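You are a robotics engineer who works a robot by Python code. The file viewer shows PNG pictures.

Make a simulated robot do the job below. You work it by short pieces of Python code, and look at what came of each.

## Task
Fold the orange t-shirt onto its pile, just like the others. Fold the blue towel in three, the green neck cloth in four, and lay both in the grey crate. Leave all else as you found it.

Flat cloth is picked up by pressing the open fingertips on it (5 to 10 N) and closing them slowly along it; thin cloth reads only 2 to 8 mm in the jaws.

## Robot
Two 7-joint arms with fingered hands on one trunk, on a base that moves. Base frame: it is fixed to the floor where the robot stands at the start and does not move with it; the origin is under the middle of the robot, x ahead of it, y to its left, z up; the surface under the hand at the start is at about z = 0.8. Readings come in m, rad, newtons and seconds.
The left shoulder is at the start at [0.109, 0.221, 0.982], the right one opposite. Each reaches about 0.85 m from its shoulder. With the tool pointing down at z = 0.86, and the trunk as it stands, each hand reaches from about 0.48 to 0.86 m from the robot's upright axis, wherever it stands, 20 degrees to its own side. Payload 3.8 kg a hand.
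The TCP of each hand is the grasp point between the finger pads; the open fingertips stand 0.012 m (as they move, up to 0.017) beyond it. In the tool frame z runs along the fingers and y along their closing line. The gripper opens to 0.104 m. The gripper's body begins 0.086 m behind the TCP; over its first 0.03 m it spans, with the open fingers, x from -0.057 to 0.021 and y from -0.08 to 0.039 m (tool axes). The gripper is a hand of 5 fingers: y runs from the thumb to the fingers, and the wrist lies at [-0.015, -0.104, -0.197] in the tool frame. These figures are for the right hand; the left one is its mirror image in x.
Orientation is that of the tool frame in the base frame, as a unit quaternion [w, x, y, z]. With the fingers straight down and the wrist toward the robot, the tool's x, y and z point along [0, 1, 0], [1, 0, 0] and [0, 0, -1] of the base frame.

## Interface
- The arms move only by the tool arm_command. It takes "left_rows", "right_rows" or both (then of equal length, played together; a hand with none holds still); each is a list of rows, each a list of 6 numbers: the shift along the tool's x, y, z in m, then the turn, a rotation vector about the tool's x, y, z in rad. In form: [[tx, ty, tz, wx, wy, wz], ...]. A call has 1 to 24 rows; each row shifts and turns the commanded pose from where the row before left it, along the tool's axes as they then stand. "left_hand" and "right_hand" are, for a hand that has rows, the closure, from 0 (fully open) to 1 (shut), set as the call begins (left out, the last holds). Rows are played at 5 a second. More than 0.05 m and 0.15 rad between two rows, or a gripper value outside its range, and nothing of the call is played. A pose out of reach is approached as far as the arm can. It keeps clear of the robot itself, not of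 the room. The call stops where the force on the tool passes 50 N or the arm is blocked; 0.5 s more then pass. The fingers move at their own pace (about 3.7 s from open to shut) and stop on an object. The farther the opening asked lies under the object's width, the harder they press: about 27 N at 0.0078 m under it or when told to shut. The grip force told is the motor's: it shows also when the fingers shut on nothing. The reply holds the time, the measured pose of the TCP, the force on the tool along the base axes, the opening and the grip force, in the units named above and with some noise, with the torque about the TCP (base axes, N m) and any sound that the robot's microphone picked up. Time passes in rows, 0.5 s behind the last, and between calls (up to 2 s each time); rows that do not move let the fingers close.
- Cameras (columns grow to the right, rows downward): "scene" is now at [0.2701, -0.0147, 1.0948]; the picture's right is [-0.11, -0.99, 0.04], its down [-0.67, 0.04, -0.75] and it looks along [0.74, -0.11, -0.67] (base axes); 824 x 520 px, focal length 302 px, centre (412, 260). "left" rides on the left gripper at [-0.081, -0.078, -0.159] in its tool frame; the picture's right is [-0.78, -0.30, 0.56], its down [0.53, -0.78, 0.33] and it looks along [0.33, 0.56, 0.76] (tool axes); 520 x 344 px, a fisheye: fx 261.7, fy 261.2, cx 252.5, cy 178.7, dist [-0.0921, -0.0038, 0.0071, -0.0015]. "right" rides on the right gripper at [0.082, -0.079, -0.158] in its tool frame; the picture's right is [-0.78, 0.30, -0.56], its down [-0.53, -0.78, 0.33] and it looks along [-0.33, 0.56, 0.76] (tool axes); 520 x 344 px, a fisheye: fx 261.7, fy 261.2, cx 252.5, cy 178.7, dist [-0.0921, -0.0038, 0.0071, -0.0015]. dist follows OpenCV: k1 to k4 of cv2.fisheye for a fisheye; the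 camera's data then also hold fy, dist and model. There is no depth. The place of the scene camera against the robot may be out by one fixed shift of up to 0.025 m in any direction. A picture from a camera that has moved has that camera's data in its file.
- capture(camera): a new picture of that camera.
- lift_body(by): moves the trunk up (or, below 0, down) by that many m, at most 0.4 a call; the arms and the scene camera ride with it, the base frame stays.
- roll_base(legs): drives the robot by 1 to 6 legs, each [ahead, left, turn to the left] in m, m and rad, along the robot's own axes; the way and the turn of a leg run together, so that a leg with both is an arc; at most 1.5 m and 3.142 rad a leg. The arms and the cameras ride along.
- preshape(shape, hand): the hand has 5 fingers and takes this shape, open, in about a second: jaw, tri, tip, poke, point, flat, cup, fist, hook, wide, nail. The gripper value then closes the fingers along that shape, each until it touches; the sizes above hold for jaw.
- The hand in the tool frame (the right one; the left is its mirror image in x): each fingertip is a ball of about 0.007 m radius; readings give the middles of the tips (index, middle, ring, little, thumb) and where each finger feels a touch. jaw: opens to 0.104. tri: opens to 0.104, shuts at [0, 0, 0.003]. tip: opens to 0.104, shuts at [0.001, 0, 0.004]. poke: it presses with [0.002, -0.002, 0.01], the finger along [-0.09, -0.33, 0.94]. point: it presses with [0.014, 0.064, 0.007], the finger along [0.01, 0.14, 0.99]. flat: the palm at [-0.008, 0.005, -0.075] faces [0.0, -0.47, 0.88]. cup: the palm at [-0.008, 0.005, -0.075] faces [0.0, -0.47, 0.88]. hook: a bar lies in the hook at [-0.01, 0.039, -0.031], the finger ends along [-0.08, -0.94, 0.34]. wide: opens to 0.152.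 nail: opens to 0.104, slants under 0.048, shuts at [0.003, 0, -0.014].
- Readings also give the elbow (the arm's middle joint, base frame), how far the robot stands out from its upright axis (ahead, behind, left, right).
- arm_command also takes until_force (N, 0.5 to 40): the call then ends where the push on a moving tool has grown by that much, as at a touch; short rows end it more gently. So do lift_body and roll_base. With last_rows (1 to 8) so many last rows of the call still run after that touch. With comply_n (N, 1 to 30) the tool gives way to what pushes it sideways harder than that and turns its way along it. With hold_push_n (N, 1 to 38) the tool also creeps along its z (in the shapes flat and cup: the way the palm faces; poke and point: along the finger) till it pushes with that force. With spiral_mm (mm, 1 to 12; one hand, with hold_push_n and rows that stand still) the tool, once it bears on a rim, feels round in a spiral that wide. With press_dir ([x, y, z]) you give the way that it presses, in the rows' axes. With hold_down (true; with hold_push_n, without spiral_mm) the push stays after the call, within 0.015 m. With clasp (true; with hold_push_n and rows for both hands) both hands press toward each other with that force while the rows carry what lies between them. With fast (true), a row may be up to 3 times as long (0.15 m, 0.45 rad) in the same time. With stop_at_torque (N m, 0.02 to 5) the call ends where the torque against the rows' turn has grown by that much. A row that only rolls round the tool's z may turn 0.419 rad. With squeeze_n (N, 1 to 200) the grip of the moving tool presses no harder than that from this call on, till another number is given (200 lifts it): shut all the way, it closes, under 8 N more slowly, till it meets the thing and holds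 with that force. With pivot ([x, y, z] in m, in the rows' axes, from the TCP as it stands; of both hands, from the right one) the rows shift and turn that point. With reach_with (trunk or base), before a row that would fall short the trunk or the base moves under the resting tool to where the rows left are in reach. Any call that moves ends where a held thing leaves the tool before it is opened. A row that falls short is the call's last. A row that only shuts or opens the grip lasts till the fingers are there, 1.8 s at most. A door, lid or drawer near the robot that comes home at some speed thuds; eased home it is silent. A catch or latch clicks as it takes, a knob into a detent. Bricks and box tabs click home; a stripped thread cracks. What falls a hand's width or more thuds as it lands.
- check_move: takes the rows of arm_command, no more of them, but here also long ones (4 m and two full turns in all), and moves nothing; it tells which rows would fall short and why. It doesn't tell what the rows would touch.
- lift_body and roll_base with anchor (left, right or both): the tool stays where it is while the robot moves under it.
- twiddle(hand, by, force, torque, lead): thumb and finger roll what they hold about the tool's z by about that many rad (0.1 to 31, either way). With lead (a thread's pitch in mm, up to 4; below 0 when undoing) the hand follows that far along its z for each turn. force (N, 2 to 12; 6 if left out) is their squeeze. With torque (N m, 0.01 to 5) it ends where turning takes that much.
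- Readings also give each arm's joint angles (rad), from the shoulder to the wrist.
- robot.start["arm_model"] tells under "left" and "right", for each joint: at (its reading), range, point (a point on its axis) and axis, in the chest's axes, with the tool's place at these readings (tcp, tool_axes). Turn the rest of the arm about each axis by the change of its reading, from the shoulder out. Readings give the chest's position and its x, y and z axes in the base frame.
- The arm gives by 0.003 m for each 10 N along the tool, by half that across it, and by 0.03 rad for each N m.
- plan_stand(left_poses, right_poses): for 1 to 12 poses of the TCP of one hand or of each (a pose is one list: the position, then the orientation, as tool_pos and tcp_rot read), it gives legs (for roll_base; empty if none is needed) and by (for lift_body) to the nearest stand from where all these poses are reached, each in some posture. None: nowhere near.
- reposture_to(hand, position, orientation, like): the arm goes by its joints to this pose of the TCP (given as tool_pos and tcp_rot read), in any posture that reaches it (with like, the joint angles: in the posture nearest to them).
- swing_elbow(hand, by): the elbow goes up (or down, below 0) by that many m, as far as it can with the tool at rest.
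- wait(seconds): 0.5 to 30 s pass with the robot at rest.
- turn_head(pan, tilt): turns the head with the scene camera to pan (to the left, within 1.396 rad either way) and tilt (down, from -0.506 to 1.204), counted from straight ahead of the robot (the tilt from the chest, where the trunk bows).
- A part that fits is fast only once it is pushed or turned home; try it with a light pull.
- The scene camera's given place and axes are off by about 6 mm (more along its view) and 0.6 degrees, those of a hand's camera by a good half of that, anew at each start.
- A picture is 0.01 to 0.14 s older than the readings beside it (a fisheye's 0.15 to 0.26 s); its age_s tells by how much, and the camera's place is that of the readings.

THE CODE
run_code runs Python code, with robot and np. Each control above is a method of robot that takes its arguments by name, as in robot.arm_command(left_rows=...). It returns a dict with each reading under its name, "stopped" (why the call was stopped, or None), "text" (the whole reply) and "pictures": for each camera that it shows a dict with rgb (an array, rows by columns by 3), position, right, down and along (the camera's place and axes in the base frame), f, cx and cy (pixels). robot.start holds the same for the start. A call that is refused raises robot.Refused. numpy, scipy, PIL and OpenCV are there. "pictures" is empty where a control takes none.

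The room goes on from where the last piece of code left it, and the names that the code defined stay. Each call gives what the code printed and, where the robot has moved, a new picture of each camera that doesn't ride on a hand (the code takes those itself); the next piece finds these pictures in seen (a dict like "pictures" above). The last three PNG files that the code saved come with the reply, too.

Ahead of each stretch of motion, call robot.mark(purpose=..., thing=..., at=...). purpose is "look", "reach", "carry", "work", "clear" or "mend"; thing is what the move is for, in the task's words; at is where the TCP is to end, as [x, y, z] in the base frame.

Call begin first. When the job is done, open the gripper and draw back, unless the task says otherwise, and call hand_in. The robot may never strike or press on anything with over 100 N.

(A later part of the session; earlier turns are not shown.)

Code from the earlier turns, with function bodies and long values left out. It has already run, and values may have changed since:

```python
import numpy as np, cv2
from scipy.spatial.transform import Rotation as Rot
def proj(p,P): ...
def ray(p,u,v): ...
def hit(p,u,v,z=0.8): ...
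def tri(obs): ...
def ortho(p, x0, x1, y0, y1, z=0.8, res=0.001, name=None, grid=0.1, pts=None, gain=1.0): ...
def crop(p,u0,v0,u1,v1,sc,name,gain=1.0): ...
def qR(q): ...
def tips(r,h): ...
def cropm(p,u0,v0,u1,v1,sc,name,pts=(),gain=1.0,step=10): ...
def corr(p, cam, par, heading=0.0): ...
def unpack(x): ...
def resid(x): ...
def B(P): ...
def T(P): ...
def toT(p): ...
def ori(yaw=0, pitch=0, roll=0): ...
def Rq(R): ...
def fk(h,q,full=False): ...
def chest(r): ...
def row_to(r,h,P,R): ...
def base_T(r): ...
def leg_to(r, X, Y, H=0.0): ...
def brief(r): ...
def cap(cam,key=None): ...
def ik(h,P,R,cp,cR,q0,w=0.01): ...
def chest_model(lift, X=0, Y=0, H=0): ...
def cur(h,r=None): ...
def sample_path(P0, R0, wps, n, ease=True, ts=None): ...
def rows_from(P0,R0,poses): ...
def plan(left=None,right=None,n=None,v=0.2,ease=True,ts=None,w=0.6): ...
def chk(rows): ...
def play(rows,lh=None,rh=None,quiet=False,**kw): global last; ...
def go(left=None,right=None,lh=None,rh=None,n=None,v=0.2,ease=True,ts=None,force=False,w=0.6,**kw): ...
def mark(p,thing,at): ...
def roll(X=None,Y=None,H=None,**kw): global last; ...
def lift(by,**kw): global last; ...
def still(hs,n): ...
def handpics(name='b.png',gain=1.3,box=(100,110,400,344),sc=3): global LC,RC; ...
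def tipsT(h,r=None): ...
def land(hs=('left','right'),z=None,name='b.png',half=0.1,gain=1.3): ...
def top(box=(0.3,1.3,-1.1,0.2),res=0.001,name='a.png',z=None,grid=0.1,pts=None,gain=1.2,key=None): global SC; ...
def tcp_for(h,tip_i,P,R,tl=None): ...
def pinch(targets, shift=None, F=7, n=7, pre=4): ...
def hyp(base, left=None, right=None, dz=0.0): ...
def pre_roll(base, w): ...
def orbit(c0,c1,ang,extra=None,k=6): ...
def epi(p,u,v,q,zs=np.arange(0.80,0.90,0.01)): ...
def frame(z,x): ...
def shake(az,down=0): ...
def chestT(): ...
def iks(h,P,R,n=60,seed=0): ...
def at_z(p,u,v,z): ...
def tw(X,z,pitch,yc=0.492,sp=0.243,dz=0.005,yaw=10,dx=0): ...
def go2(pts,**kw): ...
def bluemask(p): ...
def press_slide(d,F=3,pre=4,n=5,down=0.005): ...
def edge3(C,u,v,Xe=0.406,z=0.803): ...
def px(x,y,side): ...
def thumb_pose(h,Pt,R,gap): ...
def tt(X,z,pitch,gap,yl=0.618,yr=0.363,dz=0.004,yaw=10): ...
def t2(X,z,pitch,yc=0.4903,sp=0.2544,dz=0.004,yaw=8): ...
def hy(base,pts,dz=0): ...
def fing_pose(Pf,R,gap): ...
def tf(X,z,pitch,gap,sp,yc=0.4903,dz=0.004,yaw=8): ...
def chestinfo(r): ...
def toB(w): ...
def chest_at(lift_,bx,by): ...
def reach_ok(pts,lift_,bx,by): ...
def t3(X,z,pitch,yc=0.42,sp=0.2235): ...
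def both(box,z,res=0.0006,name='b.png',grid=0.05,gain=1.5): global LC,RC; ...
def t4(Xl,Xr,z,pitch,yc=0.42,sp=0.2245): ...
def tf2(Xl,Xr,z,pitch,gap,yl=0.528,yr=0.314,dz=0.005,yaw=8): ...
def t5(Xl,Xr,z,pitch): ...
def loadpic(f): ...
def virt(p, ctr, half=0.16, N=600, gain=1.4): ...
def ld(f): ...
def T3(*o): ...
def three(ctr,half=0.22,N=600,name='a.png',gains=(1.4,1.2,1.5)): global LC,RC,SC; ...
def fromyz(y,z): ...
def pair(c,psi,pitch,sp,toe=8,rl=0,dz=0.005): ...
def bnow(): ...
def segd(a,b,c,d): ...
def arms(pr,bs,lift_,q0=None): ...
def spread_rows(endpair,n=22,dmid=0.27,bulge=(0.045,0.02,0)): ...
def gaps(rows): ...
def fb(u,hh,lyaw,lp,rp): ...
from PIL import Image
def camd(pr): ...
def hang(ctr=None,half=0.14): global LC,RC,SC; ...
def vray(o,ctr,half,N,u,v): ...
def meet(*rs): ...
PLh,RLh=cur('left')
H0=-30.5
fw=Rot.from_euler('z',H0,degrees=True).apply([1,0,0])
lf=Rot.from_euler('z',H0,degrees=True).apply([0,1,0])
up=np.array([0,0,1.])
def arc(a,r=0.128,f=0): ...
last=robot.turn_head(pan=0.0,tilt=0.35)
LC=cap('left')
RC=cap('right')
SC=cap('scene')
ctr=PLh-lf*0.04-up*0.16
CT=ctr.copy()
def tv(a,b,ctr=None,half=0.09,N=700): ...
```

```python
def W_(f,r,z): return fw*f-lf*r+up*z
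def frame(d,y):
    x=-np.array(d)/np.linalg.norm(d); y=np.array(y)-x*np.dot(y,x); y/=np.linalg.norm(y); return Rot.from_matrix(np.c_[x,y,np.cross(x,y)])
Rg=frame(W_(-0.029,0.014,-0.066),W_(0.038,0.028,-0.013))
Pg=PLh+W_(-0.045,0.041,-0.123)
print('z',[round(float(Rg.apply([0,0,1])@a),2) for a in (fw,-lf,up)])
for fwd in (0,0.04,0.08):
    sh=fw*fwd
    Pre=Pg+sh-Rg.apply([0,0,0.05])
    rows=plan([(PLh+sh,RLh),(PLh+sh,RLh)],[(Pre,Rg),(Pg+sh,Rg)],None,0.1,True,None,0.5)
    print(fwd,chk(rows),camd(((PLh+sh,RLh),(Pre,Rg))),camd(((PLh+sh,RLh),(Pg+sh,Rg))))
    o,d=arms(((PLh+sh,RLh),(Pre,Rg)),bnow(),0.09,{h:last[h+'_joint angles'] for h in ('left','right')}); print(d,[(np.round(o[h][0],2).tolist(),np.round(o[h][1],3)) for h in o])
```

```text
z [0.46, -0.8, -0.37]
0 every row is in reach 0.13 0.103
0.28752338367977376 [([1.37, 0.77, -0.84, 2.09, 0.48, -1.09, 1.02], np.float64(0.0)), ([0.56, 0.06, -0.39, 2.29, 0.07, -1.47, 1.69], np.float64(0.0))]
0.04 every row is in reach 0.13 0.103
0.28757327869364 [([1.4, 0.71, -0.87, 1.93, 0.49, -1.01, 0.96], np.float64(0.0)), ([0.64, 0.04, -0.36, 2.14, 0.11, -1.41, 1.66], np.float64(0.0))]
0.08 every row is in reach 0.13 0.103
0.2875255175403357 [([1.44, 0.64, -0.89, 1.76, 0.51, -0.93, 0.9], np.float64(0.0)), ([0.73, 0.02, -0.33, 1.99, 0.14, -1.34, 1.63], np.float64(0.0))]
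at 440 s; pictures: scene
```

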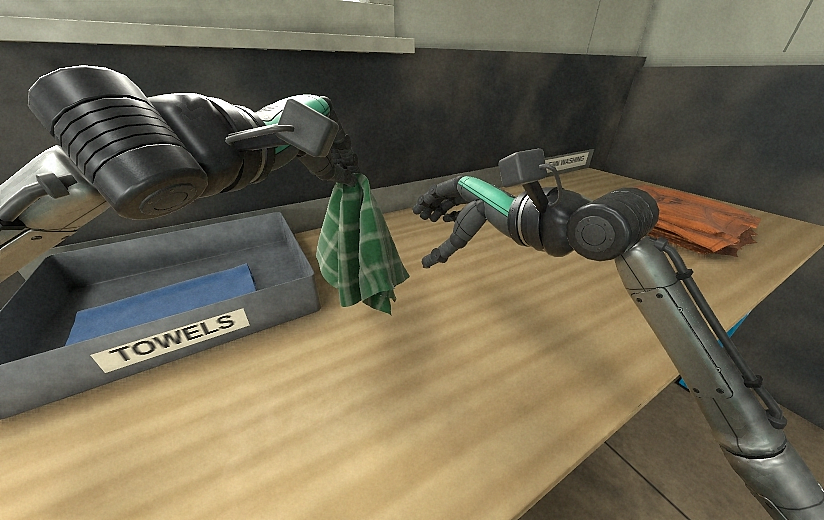

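```python
Pre=Pg-Rg.apply([0,0,0.04])
mark('mend','green neck cloth',Pg)
mid=(PLh+W_(-0.04,0.095,-0.095),Rot.from_rotvec(0.6*(Rg*cur('right')[1].inv()).as_rotvec())*cur('right')[1])
go(right=[mid,(Pre,Rg)],rh=0.5,v=0.1,w=0.5)
def rel(p): d=np.array(p)-PLh; return np.round([d@fw,-d@lf,d[2]],3)
def look3(ctr,half=0.09,N=520):
    global LC,RC,SC,CT
    LC=cap('left');RC=cap('right');SC=cap('scene');CT=np.array(ctr)
    Image.fromarray(np.hstack([virt(SC,CT,half,N,1.5),virt(RC,CT,half,N,2.0),virt(LC,CT,half,N,2.0)])).save('b.png')
look3(Pg-up*0.01)
print([rel(p) for p in np.array(tipsT('right'))])
```

```text
t 443.7 stopped: None base [ 0.1876  0.3756 -0.5321] chest [0.2152 0.3574 1.0981] bow 0.152 trunk [-0.174, 0.282]
  left [0.7484 0.1264 1.1003] F [ 0.0769 -0.8025  0.2   ] gap 0.0 grip 12.7 q [1.349, 0.794, -0.841, 2.112, 0.48, -1.089, 1.031]
  right [0.657  0.0956 0.9934] F [ 0.1194 -0.0758  0.1   ] gap 0.0517 grip 0.0 q [0.637, 0.227, -0.503, 2.271, 0.126, -1.428, 1.876]
  > right joints allow a turn about the tool's z of: [1.396, -6.283]
[array([-0.033,  0.087, -0.111]), array([-0.04 ,  0.09 , -0.126]), array([-0.048,  0.096, -0.14 ]), array([-0.058,  0.111, -0.149]), array([-0.089,  0.051, -0.101])]
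at 444 s; pictures: scene, b.png
```

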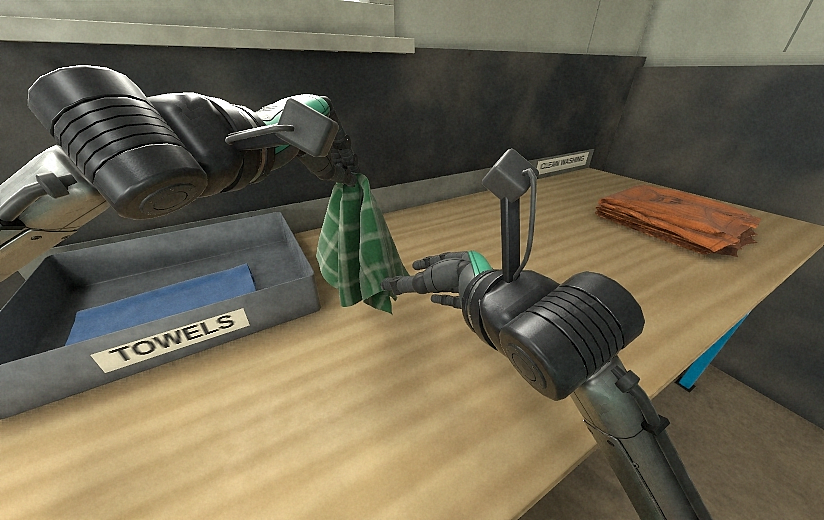

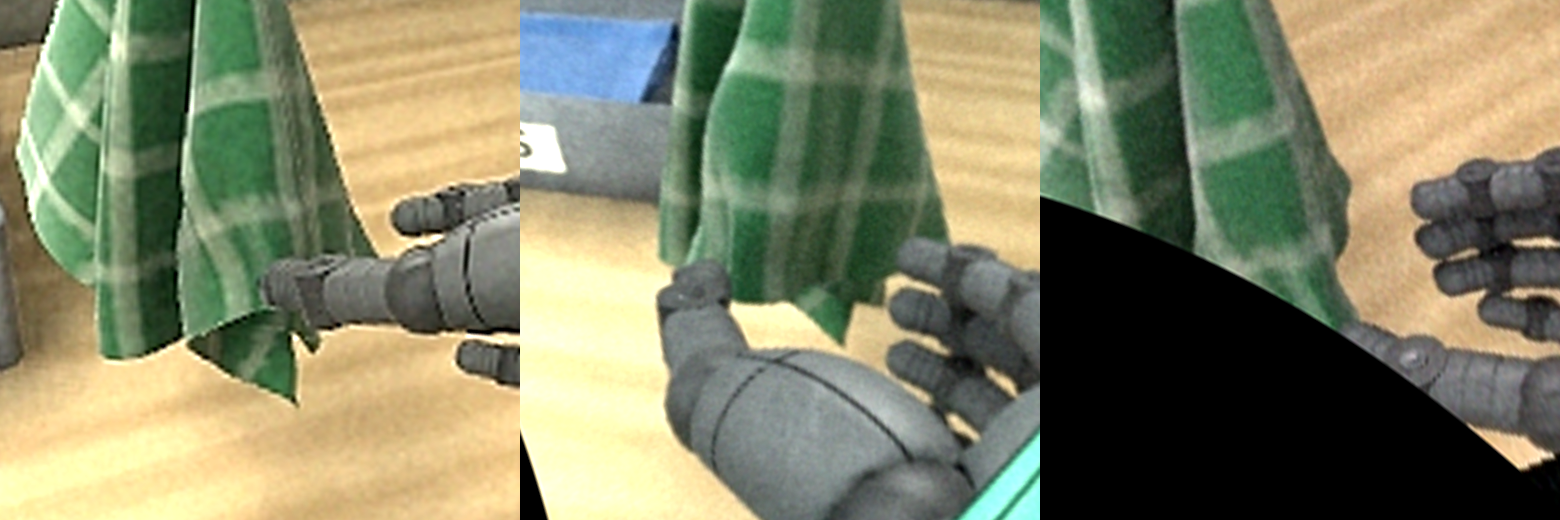

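```python
def tv3(a=None,b=None,c=None,half=0.09,N=520):
    rs=[vray(C['position'],CT,half,N,*p) for C,p in ((SC,a),(RC,b),(LC,c)) if p is not None]
    P,e=meet(*rs); Pt,Rt=cur('right'); return rel(P),np.round(Rt.inv().apply(P-Pt),3),round(float(e),4)
for nm,a,b,c in (('5x1',(285,207),(263,196),(282,248)),('5x2',(270,83),(278,68),(242,122)),('6x1',(312,200),(326,196),None),('4x1',(203,224),(197,185),(168,268)),('thumb',(278,288),(180,282),(308,338)),('index',(407,215),(388,257),(390,195)),('5hem',(300,312),(256,302),None),('6hem',(318,300),(312,285),None)):
    print(nm,tv3(a,b,c))
```

```text
5x1 (array([-0.056,  0.048, -0.101]), array([ 0.014, -0.009,  0.021]), 0.0073)
5x2 (array([-0.038,  0.04 , -0.067]), array([ 0.053, -0.007,  0.023]), 0.0047)
6x1 (array([-0.026,  0.055, -0.115]), array([0.012, 0.021, 0.034]), 0.0046)
4x1 (array([-0.05 ,  0.016, -0.115]), array([ 0.009, -0.02 ,  0.055]), 0.0071)
thumb (array([-0.088,  0.049, -0.108]), array([-0.005, -0.033,  0.008]), 0.0051)
index (array([-0.038,  0.087, -0.112]), array([0.004, 0.029, 0.002]), 0.0044)
5hem (array([-0.061,  0.054, -0.138]), array([-0.023, -0.001,  0.028]), 0.0045)
6hem (array([-0.033,  0.058, -0.153]), array([-0.026,  0.026,  0.043]), 0.0052)
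at 444 s; pictures: none, as the robot has not moved
```

```python
Pt,Rt=cur('right')
Rg2=Rt*Rot.from_euler('x',-10,degrees=True); Pg2=Pt+Rt.apply([0.002,-0.002,0.04])
print(np.round(Rt.inv().apply(Rg2.apply([0,0,1])),2),camd(((PLh,RLh),(Pg2,Rg2))))
rows=plan(None,[(Pg2,Rg2)],5,0.05,True,None,0.5); print(chk(rows))
play(rows,quiet=True)
play({'right':[[0.0]*6]*7},None,0.85)
look3(Pg2,half=0.075)
```

```text
[-0.    0.17  0.98] 0.075
every row is in reach
t 447.6 stopped: None base [ 0.1876  0.3756 -0.5321] chest [0.2151 0.3574 1.0984] bow 0.152 trunk [-0.174, 0.282]
  left [0.7484 0.1265 1.1002] F [-0.0207 -0.8244  0.3   ] gap 0.0 grip 11.9 q [1.347, 0.794, -0.841, 2.112, 0.48, -1.089, 1.031]
  right [0.6887 0.1161 0.9806] F [0.2491 0.2606 0.3   ] gap 0.0061 grip 1.1 q [0.785, 0.209, -0.754, 2.143, -0.127, -1.503, 2.112]
  > right joints allow a turn about the tool's z of: [1.222, -6.283]
at 448 s; pictures: scene, b.png
```

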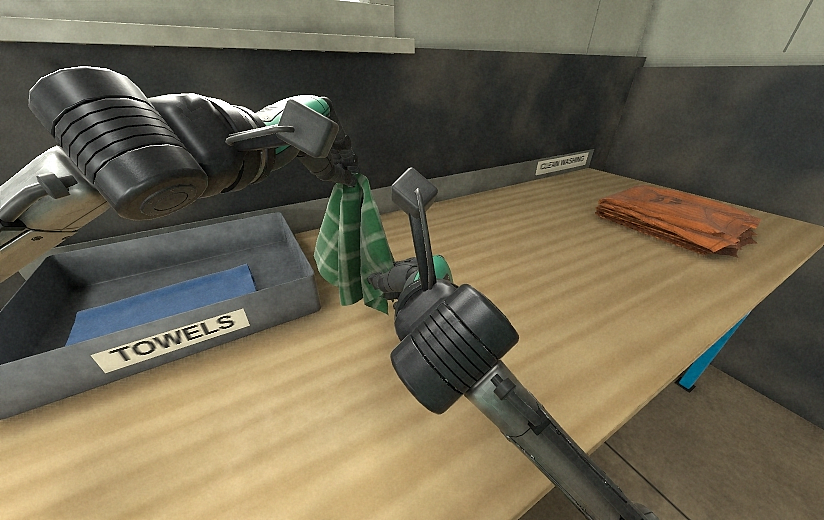

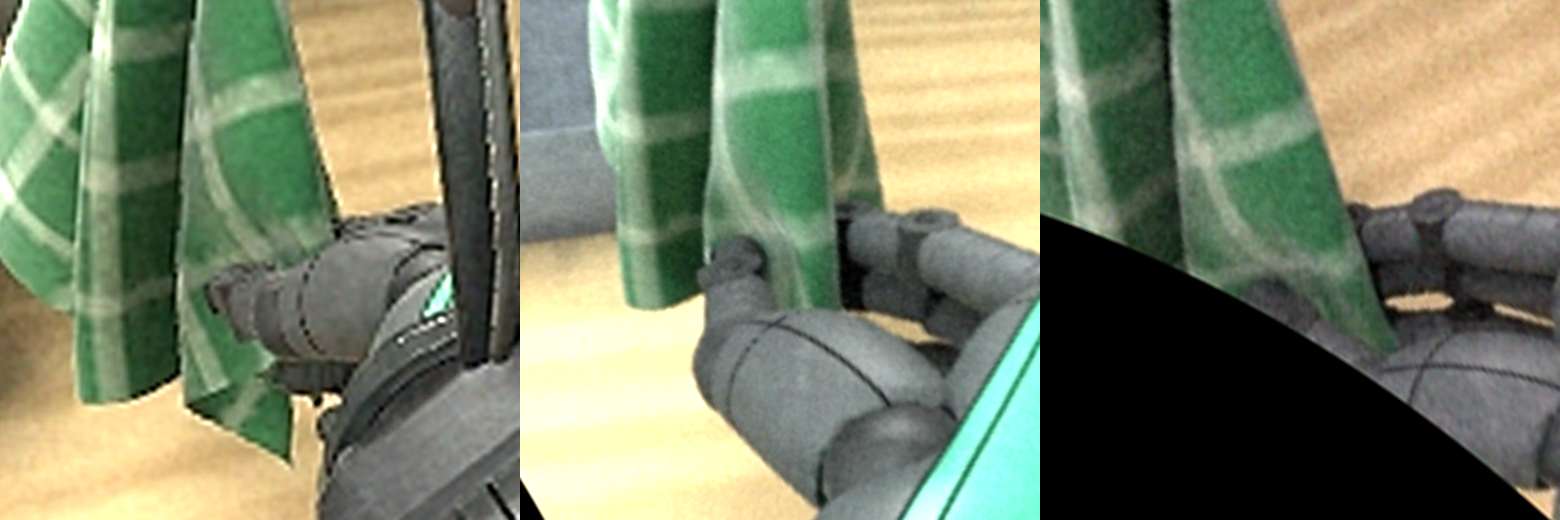

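```python
for nm,a,b,c in (('apex x1',(328,218),(313,235),(316,275)),('apex x2',(300,80),(305,62),(270,120)),('4x1',(262,250),(270,243),(240,268)),('4x2',(203,125),(205,85),(158,160)),('thumb',(228,288),(222,258),(232,300))):
    print(nm,tv3(a,b,c,half=0.075))
P,R=cur('right'); print(np.round(R.inv().apply(np.array(tipsT('right'))-P),3))
RC=cap('right'); Image.fromarray(virt(RC,P+R.apply([0.02,0,-0.02]),0.06,800,2.0)).save('a.png')
```

```text
apex x1 (array([-0.062,  0.056, -0.095]), array([ 0.014, -0.003, -0.031]), 0.0082)
apex x2 (array([-0.039,  0.046, -0.064]), array([ 0.052,  0.001, -0.024]), 0.0059)
4x1 (array([-0.042,  0.037, -0.122]), array([0.001, 0.003, 0.004]), 0.0061)
4x2 (array([-0.032,  0.017, -0.083]), array([ 0.044, -0.011,  0.008]), 0.0062)
thumb (array([-0.052,  0.03 , -0.125]), array([-0.004, -0.01 ,  0.005]), 0.0052)
[[ 0.006  0.01   0.004]
 [-0.011  0.009  0.004]
 [-0.027  0.005  0.   ]
 [-0.043  0.006 -0.012]
 [ 0.    -0.011  0.003]]
at 448 s; pictures: a.png
```

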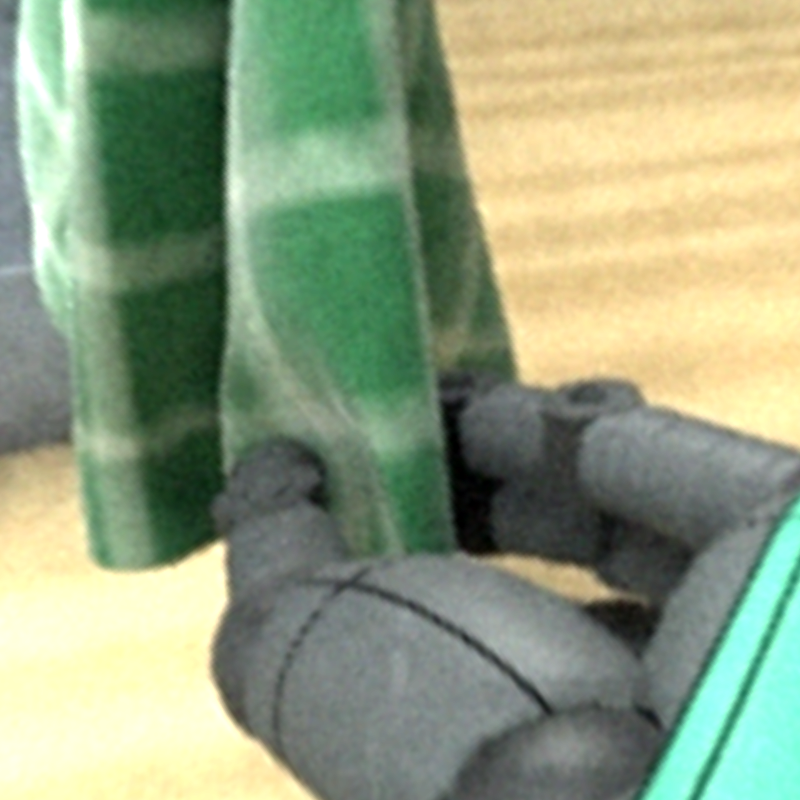

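```python
play({'right':[[0.0]*6]*4},None,1.0,quiet=True)
P,R=cur('right'); print(last['right_finger_gap'],last['right_grasp_force'],np.round(R.inv().apply(np.array(tipsT('right'))-P),3))
from scipy.spatial.transform import Slerp
Re=ori(H0+8,40,12); S=Slerp([0,1],Rot.concatenate([R,Re]))
a=P-PLh; b=W_(0,0.136,-0.026)
W=[]
for t in (0.25,0.5,0.75,1.0):
    d=(1-t)*a/np.linalg.norm(a)+t*b/np.linalg.norm(b); d/=np.linalg.norm(d)
    W.append((PLh+d*((1-t)*np.linalg.norm(a)+t*np.linalg.norm(b)),S(t)))
print([camd(((PLh,RLh),w)) for w in W])
rows=plan(None,W,None,0.07,True,None,0.4); print(len(rows['right']),chk(rows))
```

```text
0.0027 27.3 [[ 0.003  0.008  0.005]
 [-0.01   0.007  0.003]
 [-0.027  0.004  0.   ]
 [-0.042  0.005 -0.013]
 [-0.001 -0.007  0.001]]
[0.076, 0.082, 0.088, 0.094]
22 every row is in reach
at 449 s; pictures: scene
```

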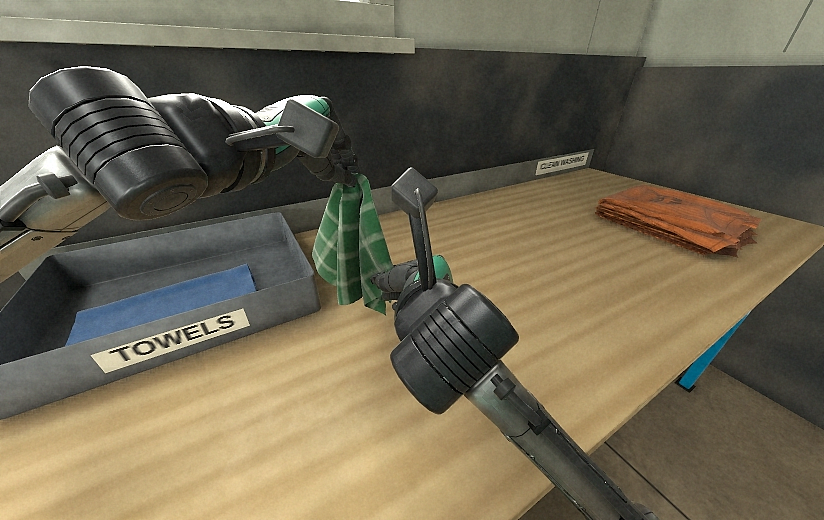

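```python
mark('mend','green neck cloth',W[-1][0])
play(rows)
hang(ctr=PLh-lf*0.065-up*0.10,half=0.15)
```

```text
t 453.9 stopped: None base [ 0.1876  0.3756 -0.5321] chest [0.2151 0.3574 1.0984] bow 0.152 trunk [-0.174, 0.282]
  left [0.7484 0.1264 1.1002] F [ 0.0551 -0.705   0.3   ] gap 0.0 grip 12.4 q [1.347, 0.794, -0.841, 2.112, 0.48, -1.089, 1.031]
  right [0.6795 0.0082 1.0747] F [0.1079 0.434  0.    ] gap 0.0021 grip 27.2 q [1.241, 0.73, -0.787, 2.11, 0.424, -1.115, 0.986]
  > right joints allow a turn about the tool's z of: [1.222, -3.84]
at 454 s; pictures: scene, b.png, a.png
```

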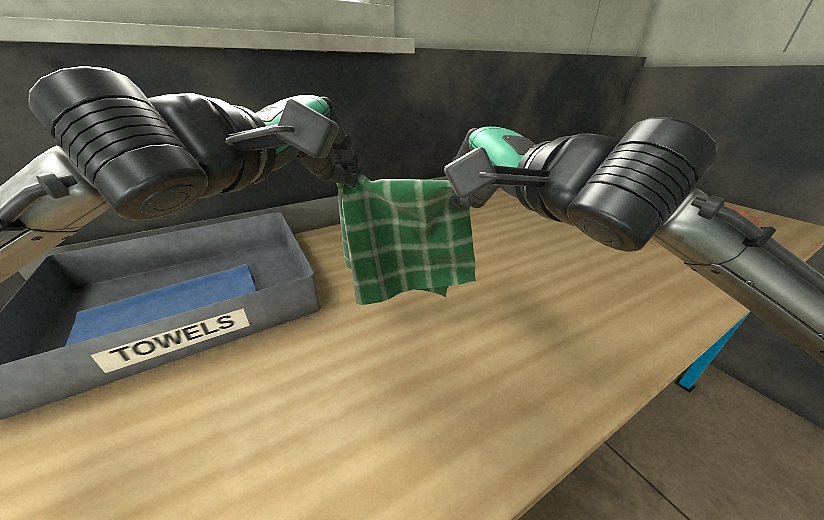

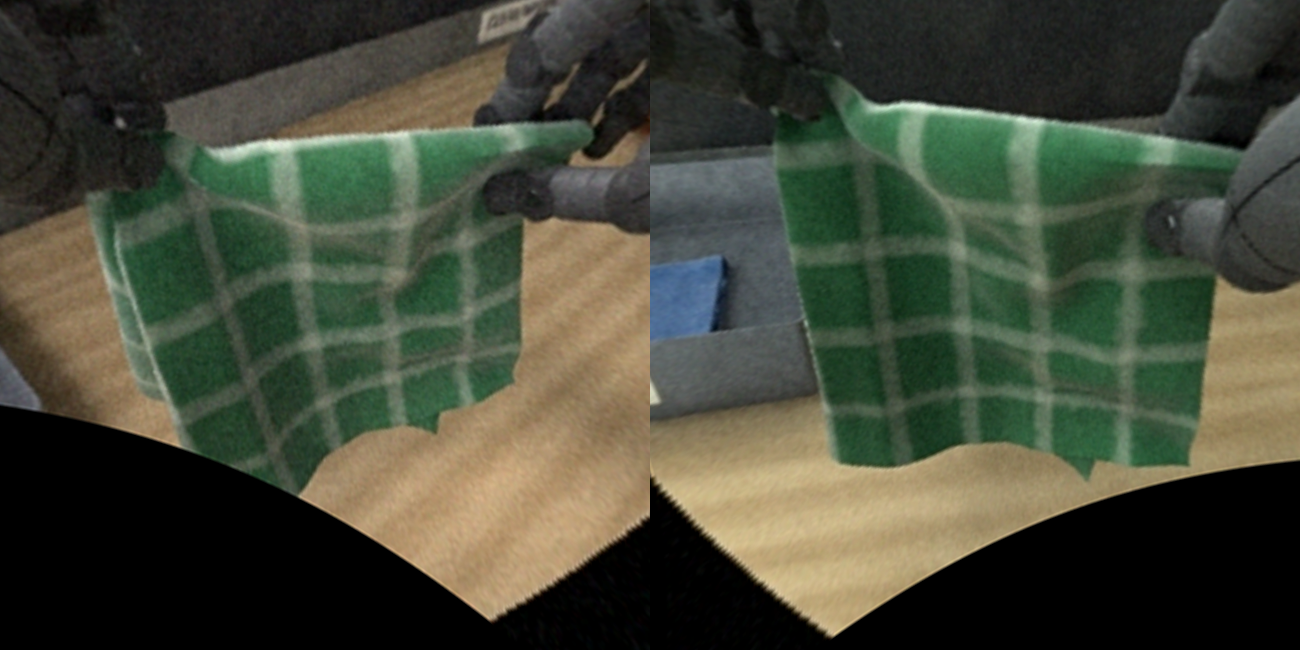

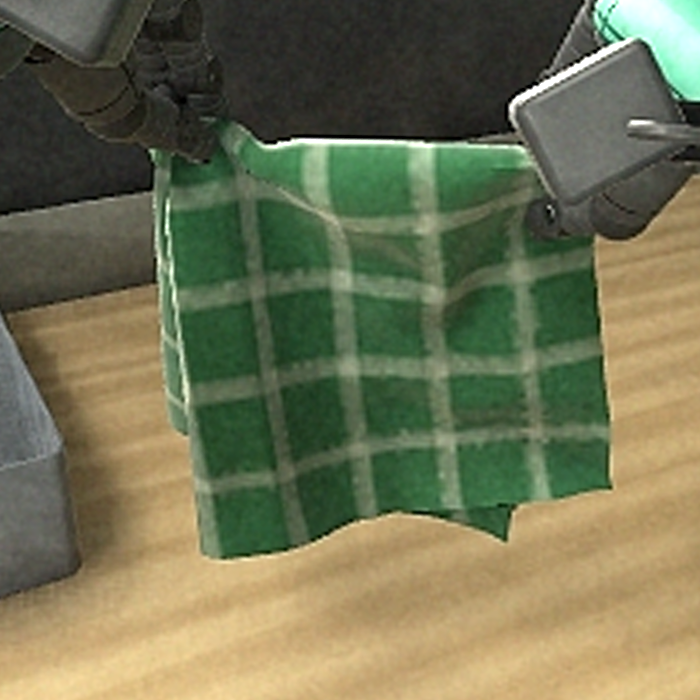

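```python
CT=PLh-lf*0.065-up*0.10
def tvx(a,b,c,half=0.15,Ns=(700,650,650)):
    rs=[vray(C['position'],CT,half,N,*p) for C,p,N in zip((SC,RC,LC),(a,b,c),Ns) if p is not None]
    P,e=meet(*rs); return rel(P),round(float(e),4)
for nm,a,b,c in (('tip',(507,542),(438,481),(436,433)),('right',(611,489),(540,464),(515,381)),('left',(203,555),(186,462),None),('farleft',(172,425),None,(140,392)),('thumb',(545,218),(515,222),(500,195))):
    print(nm,tvx(a,b,c))
print(rel(cur('right')[0]))
look3(PLh+W_(0,0.125,-0.17),half=0.06)
```

```text
tip (array([-0.002,  0.135, -0.2  ]), 0.0046)
right (array([ 0.004,  0.182, -0.171]), 0.0045)
left (array([-0.043,  0.003, -0.178]), 0.0016)
farleft (array([ 0.043, -0.03 , -0.17 ]), 0.0035)
thumb (array([-0.004,  0.138, -0.037]), 0.0047)
[ 0.     0.137 -0.026]
at 456 s; pictures: b.png
```

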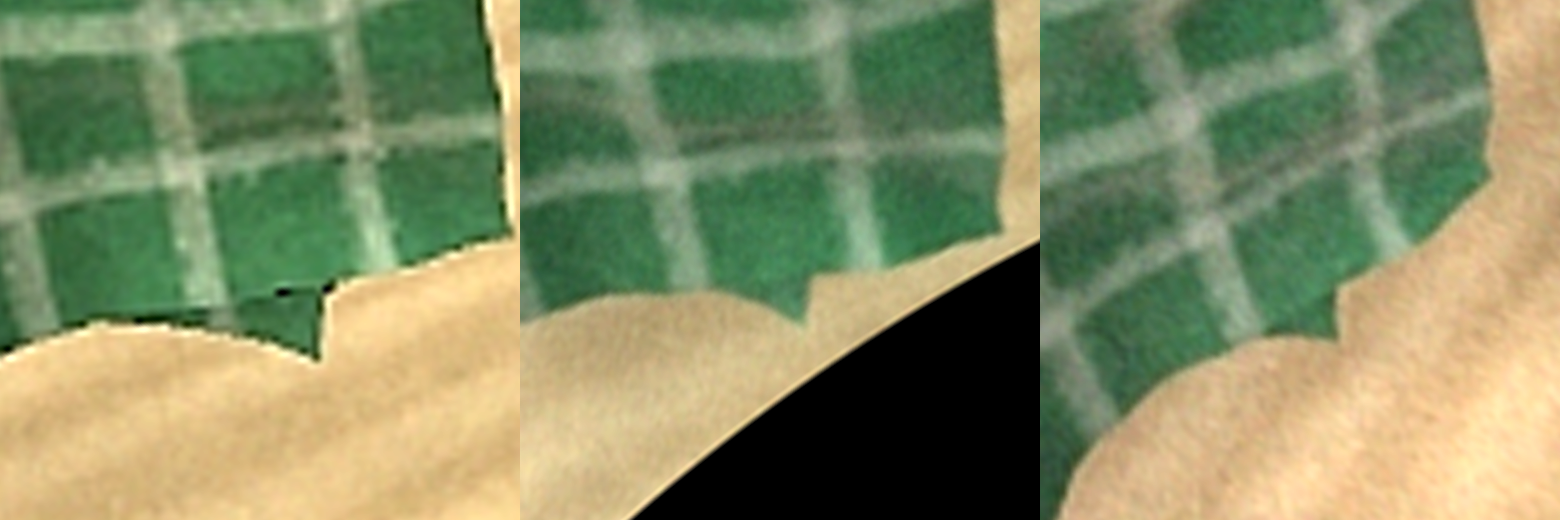

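```python
print('elbows',T(last['left_elbow']),T(last['right_elbow']))
q0={h:last[h+'_joint angles'] for h in ('left','right')}
def lay(Pl,psi,pitch,sp=0.137,df=0.0,dzr=-0.026,toe=8,rl=12,pr_=None):
    u=np.array([np.cos(np.radians(psi)),np.sin(np.radians(psi)),0]); v=np.array([-u[1],u[0],0]); Pl=np.array(Pl,float)
    return (Pl,ori(psi-toe,pitch,-rl)),(Pl-v*sp+u*df+[0,0,dzr],ori(psi+toe,pitch if pr_ is None else pr_,rl))
for bs in [(0.15,-0.10,60),(0.10,-0.10,60),(0.12,-0.15,65),(0.08,-0.05,50)]:
  for lf_ in (0.09,0.225):
    for pr in (lay([0.42,0.56,0.99],90,40),lay([0.42,0.34,0.822],90,25,df=0.03,dzr=0.005)):
        o,d=arms(pr,bs,lf_,q0)
        print(bs,lf_,'fd %.2f'%d,[(np.round(o[h][0],1).tolist(),np.round(o[h][1],3).item(),np.round(o[h][2][3],2).tolist()) for h in o])
```

```text
elbows [0.6392 0.5875 1.0162] [ 0.2253 -0.1135  0.9889]
(0.15, -0.1, 60) 0.09 fd 0.30 [([1.3, 0.5, -1.0, 1.7, -0.1, -1.3, 1.3], 0.0, [0.02, 0.34, 0.97]), ([1.5, 0.4, -1.0, 0.9, 1.9, -0.5, -0.7], 0.0, [0.58, 0.05, 1.01])]
(0.15, -0.1, 60) 0.09 fd 0.30 [([1.0, 0.3, -1.3, 2.0, -0.3, -1.8, 1.6], 0.0, [0.04, 0.28, 0.89]), ([1.2, 1.0, -1.2, 1.7, 1.6, -0.4, -0.3], 0.0, [0.65, -0.12, 0.99])]
(0.15, -0.1, 60) 0.225 fd 0.26 [([1.0, 0.3, -1.1, 1.3, -0.4, -1.1, 1.6], 0.0, [0.02, 0.27, 1.08]), ([1.5, 0.0, -2.5, 0.4, 1.1, 0.7, 1.3], 0.057, [0.49, 0.06, 1.18])]
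(0.15, -0.1, 60) 0.225 fd 0.29 [([0.7, 0.3, -1.3, 1.5, -0.4, -1.4, 1.8], 0.0, [0.02, 0.21, 1.01]), ([1.5, 0.5, -2.3, 1.1, 1.0, 0.4, 0.9], 0.0, [0.59, -0.03, 1.18])]
(0.1, -0.1, 60) 0.09 fd 0.28 [([1.4, 0.3, -1.1, 1.5, -0.1, -1.3, 1.3], 0.0, [0.02, 0.33, 0.98]), ([1.5, 0.3, -0.9, 0.6, 2.0, -0.7, -1.0], 0.0, [0.52, 0.06, 1.03])]
(0.1, -0.1, 60) 0.09 fd 0.29 [([1.0, 0.2, -1.3, 1.8, -0.3, -1.7, 1.6], 0.0, [0.03, 0.27, 0.89]), ([1.1, 0.9, -1.1, 1.5, 1.9, -0.5, -0.5], 0.0, [0.6, -0.12, 0.98])]
(0.1, -0.1, 60) 0.225 fd 0.24 [([1.1, 0.2, -1.1, 1.1, -0.4, -1.0, 1.6], 0.0, [0.03, 0.26, 1.09]), ([1.5, 0.1, -2.5, 0.4, 1.1, 0.7, 1.3], 0.084, [0.46, 0.05, 1.19])]
(0.1, -0.1, 60) 0.225 fd 0.28 [([0.8, 0.1, -1.4, 1.3, -0.4, -1.3, 1.8], 0.0, [0.02, 0.2, 1.02]), ([1.5, 0.5, -2.5, 0.9, 0.9, 0.6, 1.1], 0.0, [0.53, -0.02, 1.17])]
(0.12, -0.15, 65) 0.09 fd 0.27 [([1.4, 0.2, -1.1, 1.3, -0.1, -1.1, 1.3], 0.0, [0.03, 0.27, 0.99]), ([1.6, 0.1, -0.8, 0.2, 2.1, -0.7, -1.2], 0.0, [0.49, 0.07, 1.06])]
(0.12, -0.15, 65) 0.09 fd 0.29 [([1.1, 0.2, -1.3, 1.7, -0.2, -1.6, 1.5], 0.0, [0.02, 0.22, 0.9]), ([1.2, 0.9, -1.1, 1.5, 1.8, -0.5, -0.4], 0.0, [0.62, -0.12, 0.98])]
(0.12, -0.15, 65) 0.225 fd 0.24 [([1.1, 0.0, -1.1, 0.8, -0.4, -0.8, 1.6], 0.0, [0.06, 0.2, 1.11]), ([1.6, 0.1, -2.5, 0.4, 1.1, 0.6, 1.3], 0.109, [0.46, 0.03, 1.19])]
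(0.12, -0.15, 65) 0.225 fd 0.28 [([0.8, 0.1, -1.3, 1.2, -0.4, -1.2, 1.8], 0.0, [0.02, 0.14, 1.02]), ([1.4, 0.4, -2.4, 0.8, 1.0, 0.6, 1.1], 0.0, [0.54, -0.03, 1.16])]
(0.08, -0.05, 50) 0.09 fd 0.27 [([1.3, 0.5, -1.0, 1.8, -0.2, -1.5, 1.4], 0.0, [0.02, 0.41, 0.97]), ([1.5, 0.1, -0.9, 0.5, 2.1, -0.8, -1.1], 0.0, [0.48, 0.08, 1.04])]
(0.08, -0.05, 50) 0.09 fd 0.28 [([1.0, 0.2, -1.3, 1.9, -0.3, -1.9, 1.7], 0.0, [0.06, 0.33, 0.89]), ([1.2, 0.8, -1.1, 1.5, 1.9, -0.6, -0.6], 0.0, [0.56, -0.12, 0.97])]
(0.08, -0.05, 50) 0.225 fd 0.22 [([1.0, 0.4, -1.1, 1.4, -0.4, -1.3, 1.6], 0.0, [0.01, 0.34, 1.07]), ([1.4, -0.1, -2.5, 0.1, 0.9, 0.8, 1.5], 0.089, [0.4, 0.07, 1.15])]
(0.08, -0.05, 50) 0.225 fd 0.26 [([0.7, 0.2, -1.3, 1.4, -0.4, -1.5, 1.9], 0.0, [0.03, 0.26, 1.01]), ([1.5, 0.3, -2.5, 0.7, 0.9, 0.7, 1.2], 0.0, [0.49, -0.01, 1.16])]
at 456 s; pictures: none, as the robot has not moved
```

```python
bs=(0.15,-0.08,62)
pts=[lay([0.42,0.57,1.02],90,42),lay([0.42,0.46,0.90],90,38),lay([0.42,0.33,0.822],90,32,df=0.03,dzr=0.005)]
print(hy(bs,pts),[camd(p) for p in pts])
mark('mend','green neck cloth',[0.376,0.49,1.10])
roll(X=bs[0],Y=bs[1],H=np.radians(bs[2]))
hang(half=0.16)
```

```text
every row is in reach [0.097, 0.095, 0.093]
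t 462.1 stopped: None base [ 0.1485 -0.0808  1.0749] chest [ 0.1654 -0.0556  1.0984] bow 0.136 trunk [-0.174, 0.282]
  left [0.374  0.4871 1.1004] F [ 0.7486 -0.1401  0.4   ] gap 0.0 grip 12.1 q [1.347, 0.794, -0.841, 2.112, 0.48, -1.089, 1.031]
  right [0.4943 0.423  1.0752] F [-0.6946  0.3571 -0.3   ] gap 0.0 grip 27.0 q [1.243, 0.726, -0.787, 2.11, 0.424, -1.117, 0.988]
  > cut short: leg 1
at 462 s; pictures: scene, b.png, a.png
```

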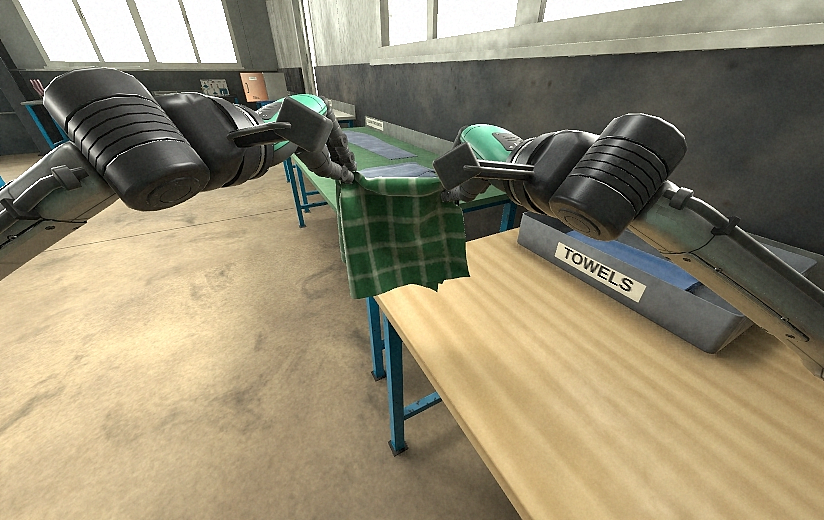

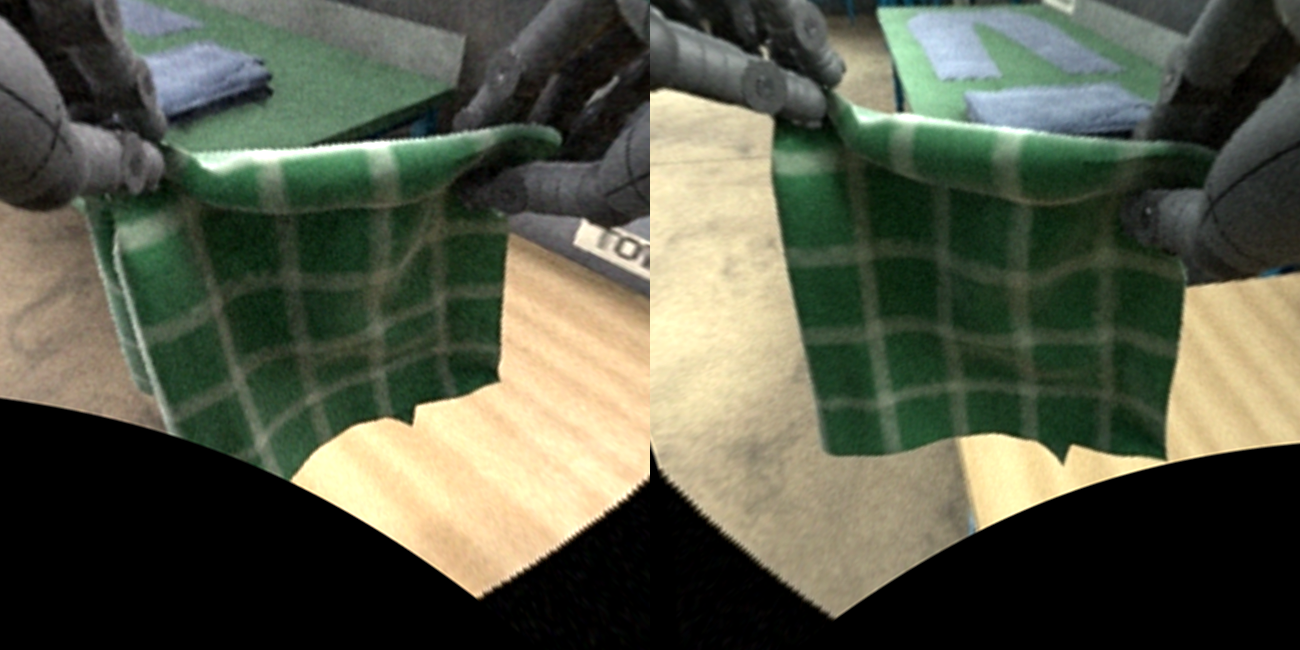

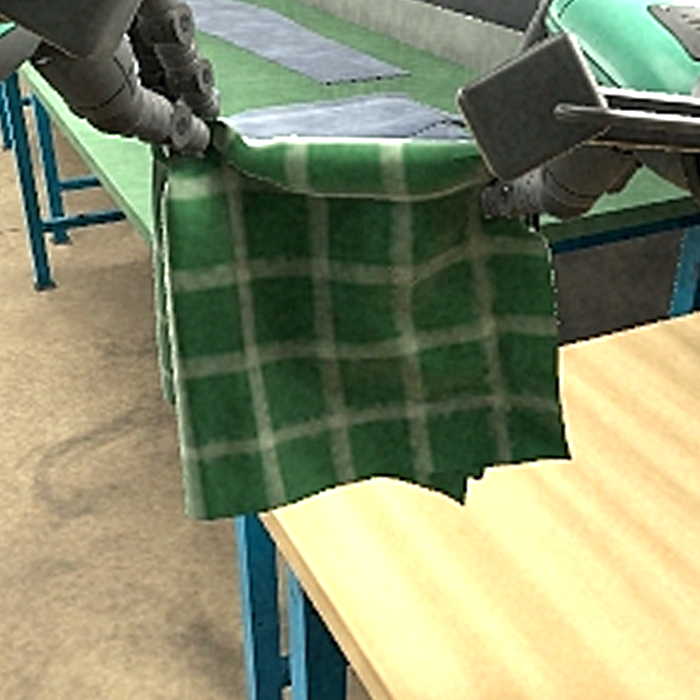

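```python
print([l for l in last['text'].split('\n') if 'cut' in l or 'sound' in l])
Wp=[lay([0.405,0.555,1.06],78,42),lay([0.42,0.575,1.02],90,42),lay([0.42,0.55,0.985],90,42,df=0.003),lay([0.42,0.50,0.95],90,40,df=0.011,dzr=-0.024),lay([0.42,0.43,0.89],90,38,df=0.018,dzr=-0.02),lay([0.42,0.375,0.845],90,35,df=0.026,dzr=-0.011),lay([0.42,0.335,0.822],90,32,df=0.031,dzr=0.005)]
rows=plan([w[0] for w in Wp[:2]],[w[1] for w in Wp[:2]],None,0.12,True,None,0.4); print(len(rows['left']),chk(rows),gaps(rows))
mark('mend','green neck cloth',Wp[-1][0][0])
if 'every row' in chk(rows): play(rows)
hang(half=0.18)
print(T(last['right_elbow']),T(last['left_elbow']))
```

```text
['cut short: leg 1']
10 every row is in reach [0.139 0.139 0.139 0.139 0.139 0.138 0.138 0.138 0.139 0.139]
t 466.1 stopped: None base [ 0.1482 -0.0806  1.0729] chest [ 0.1652 -0.0549  1.0985] bow 0.136 trunk [-0.174, 0.282]
  left [0.4193 0.5756 1.0195] F [ 0.6946 -0.3571  0.5   ] gap 0.0 grip 11.9 q [1.335, 0.424, -1.033, 1.691, -0.103, -1.358, 1.302]
  right [0.5569 0.5754 0.9941] F [-0.163  0.271 -0.2  ] gap 0.0 grip 27.1 q [1.389, 0.414, -0.862, 1.028, 1.742, -0.564, -0.602]
  > left joints allow a turn about the tool's z of: [3.84, -2.269]
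  > right joints allow a turn about the tool's z of: [0.0, -0.524]
[0.5881 0.0597 1.0029] [0.0248 0.3558 0.985 ]
at 466 s; pictures: scene, b.png, a.png
```

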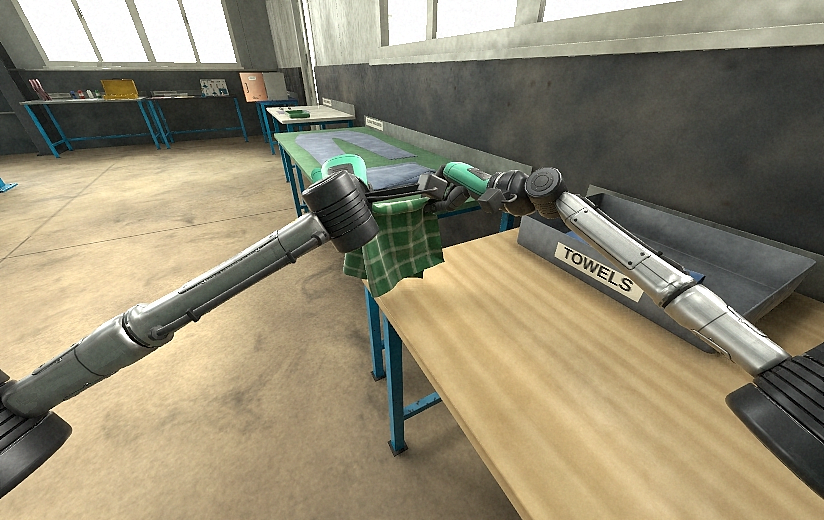

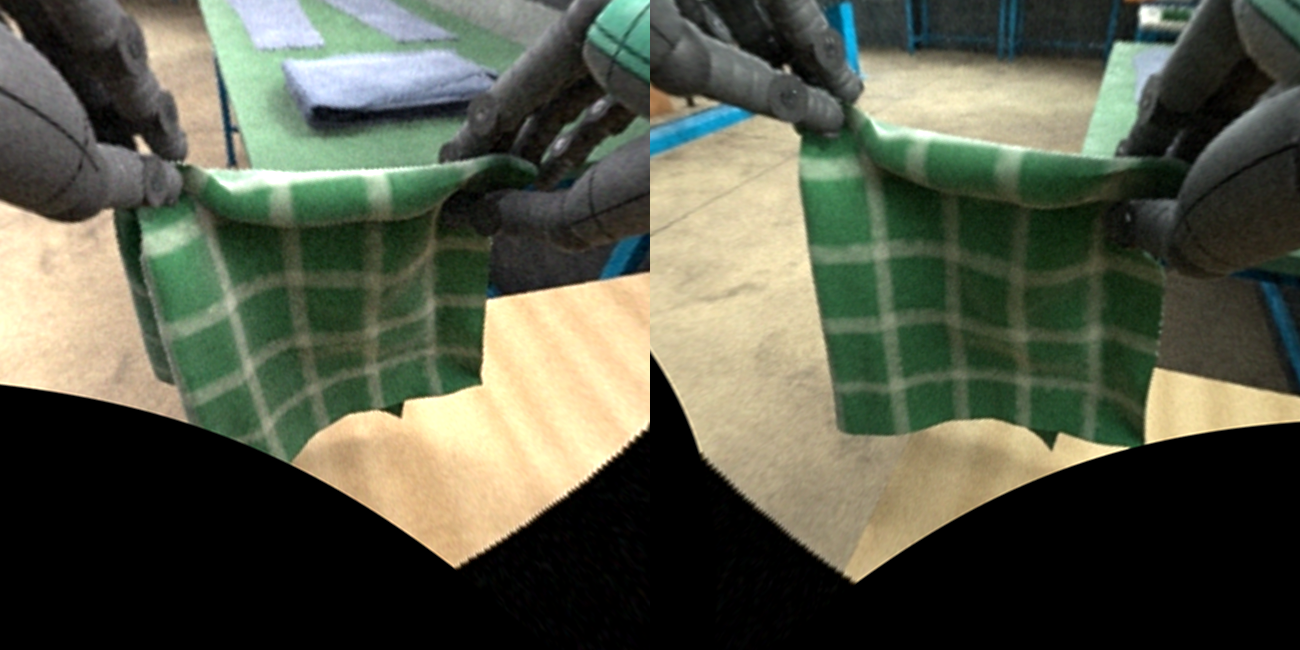

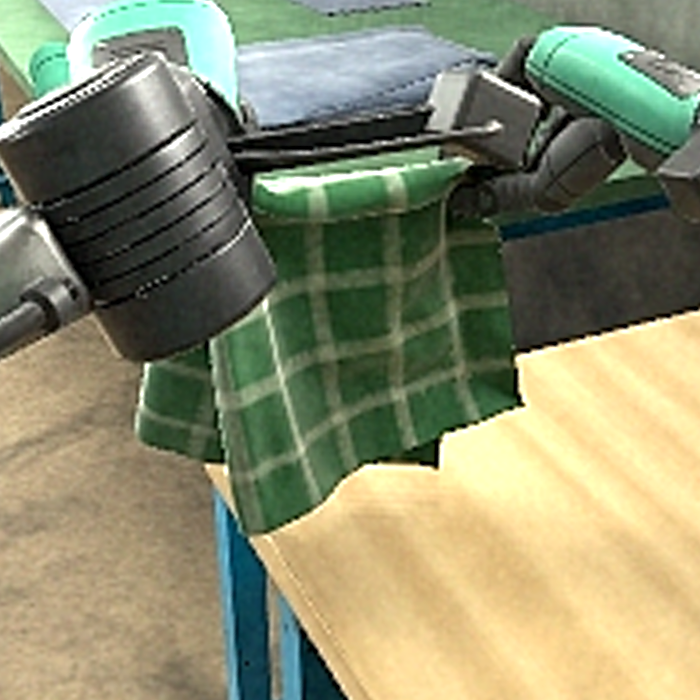

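```python
Wp=[lay([0.42,0.558,0.988],90,42,df=0.002),lay([0.42,0.495,0.958],90,40,df=0.011,dzr=-0.024),lay([0.42,0.425,0.895],90,38,df=0.018,dzr=-0.02),lay([0.42,0.368,0.846],90,35,df=0.026,dzr=-0.011),lay([0.42,0.328,0.823],90,32,df=0.031,dzr=0.005)]
rows=plan([w[0] for w in Wp],[w[1] for w in Wp],22,0.08,True,None,0.4); t=chk(rows); print(len(rows['left']),t,gaps(rows))
if 'every row' in t: play(rows)
print(T(last['right_elbow']),T(last['left_elbow']))
both((0.36,0.66,0.28,0.58),0.806,res=0.0005)
top(box=(0.34,0.68,0.26,0.60),res=0.0005,grid=0.05)
```

```text
22 every row is in reach [0.14  0.139 0.139 0.139 0.139 0.139 0.139 0.139 0.139 0.139 0.14  0.14  0.14  0.14  0.14  0.14  0.141 0.141 0.141 0.141 0.141 0.141]
t 471.4 stopped: None base [ 0.1481 -0.0805  1.0729] chest [ 0.1651 -0.0552  1.0986] bow 0.136 trunk [-0.174, 0.282]
  left [0.4209 0.3278 0.8233] F [1.0953 0.1424 0.5   ] gap 0.0 grip 12.4 q [0.934, 0.255, -1.396, 1.977, -0.475, -1.794, 1.607]
  right [0.5584 0.3579 0.8294] F [-0.7922  0.3353  0.    ] gap 0.0 grip 26.4 q [0.829, 1.079, -0.869, 1.808, 1.785, -0.353, -0.497]
  > left joints allow a turn about the tool's z of: [5.411, -0.873]
  > right joints allow a turn about the tool's z of: [0.0, -2.793]
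[ 0.6458 -0.1477  0.973 ] [0.0413 0.2786 0.8772]
at 472 s; pictures: scene, b.png, a.png
```

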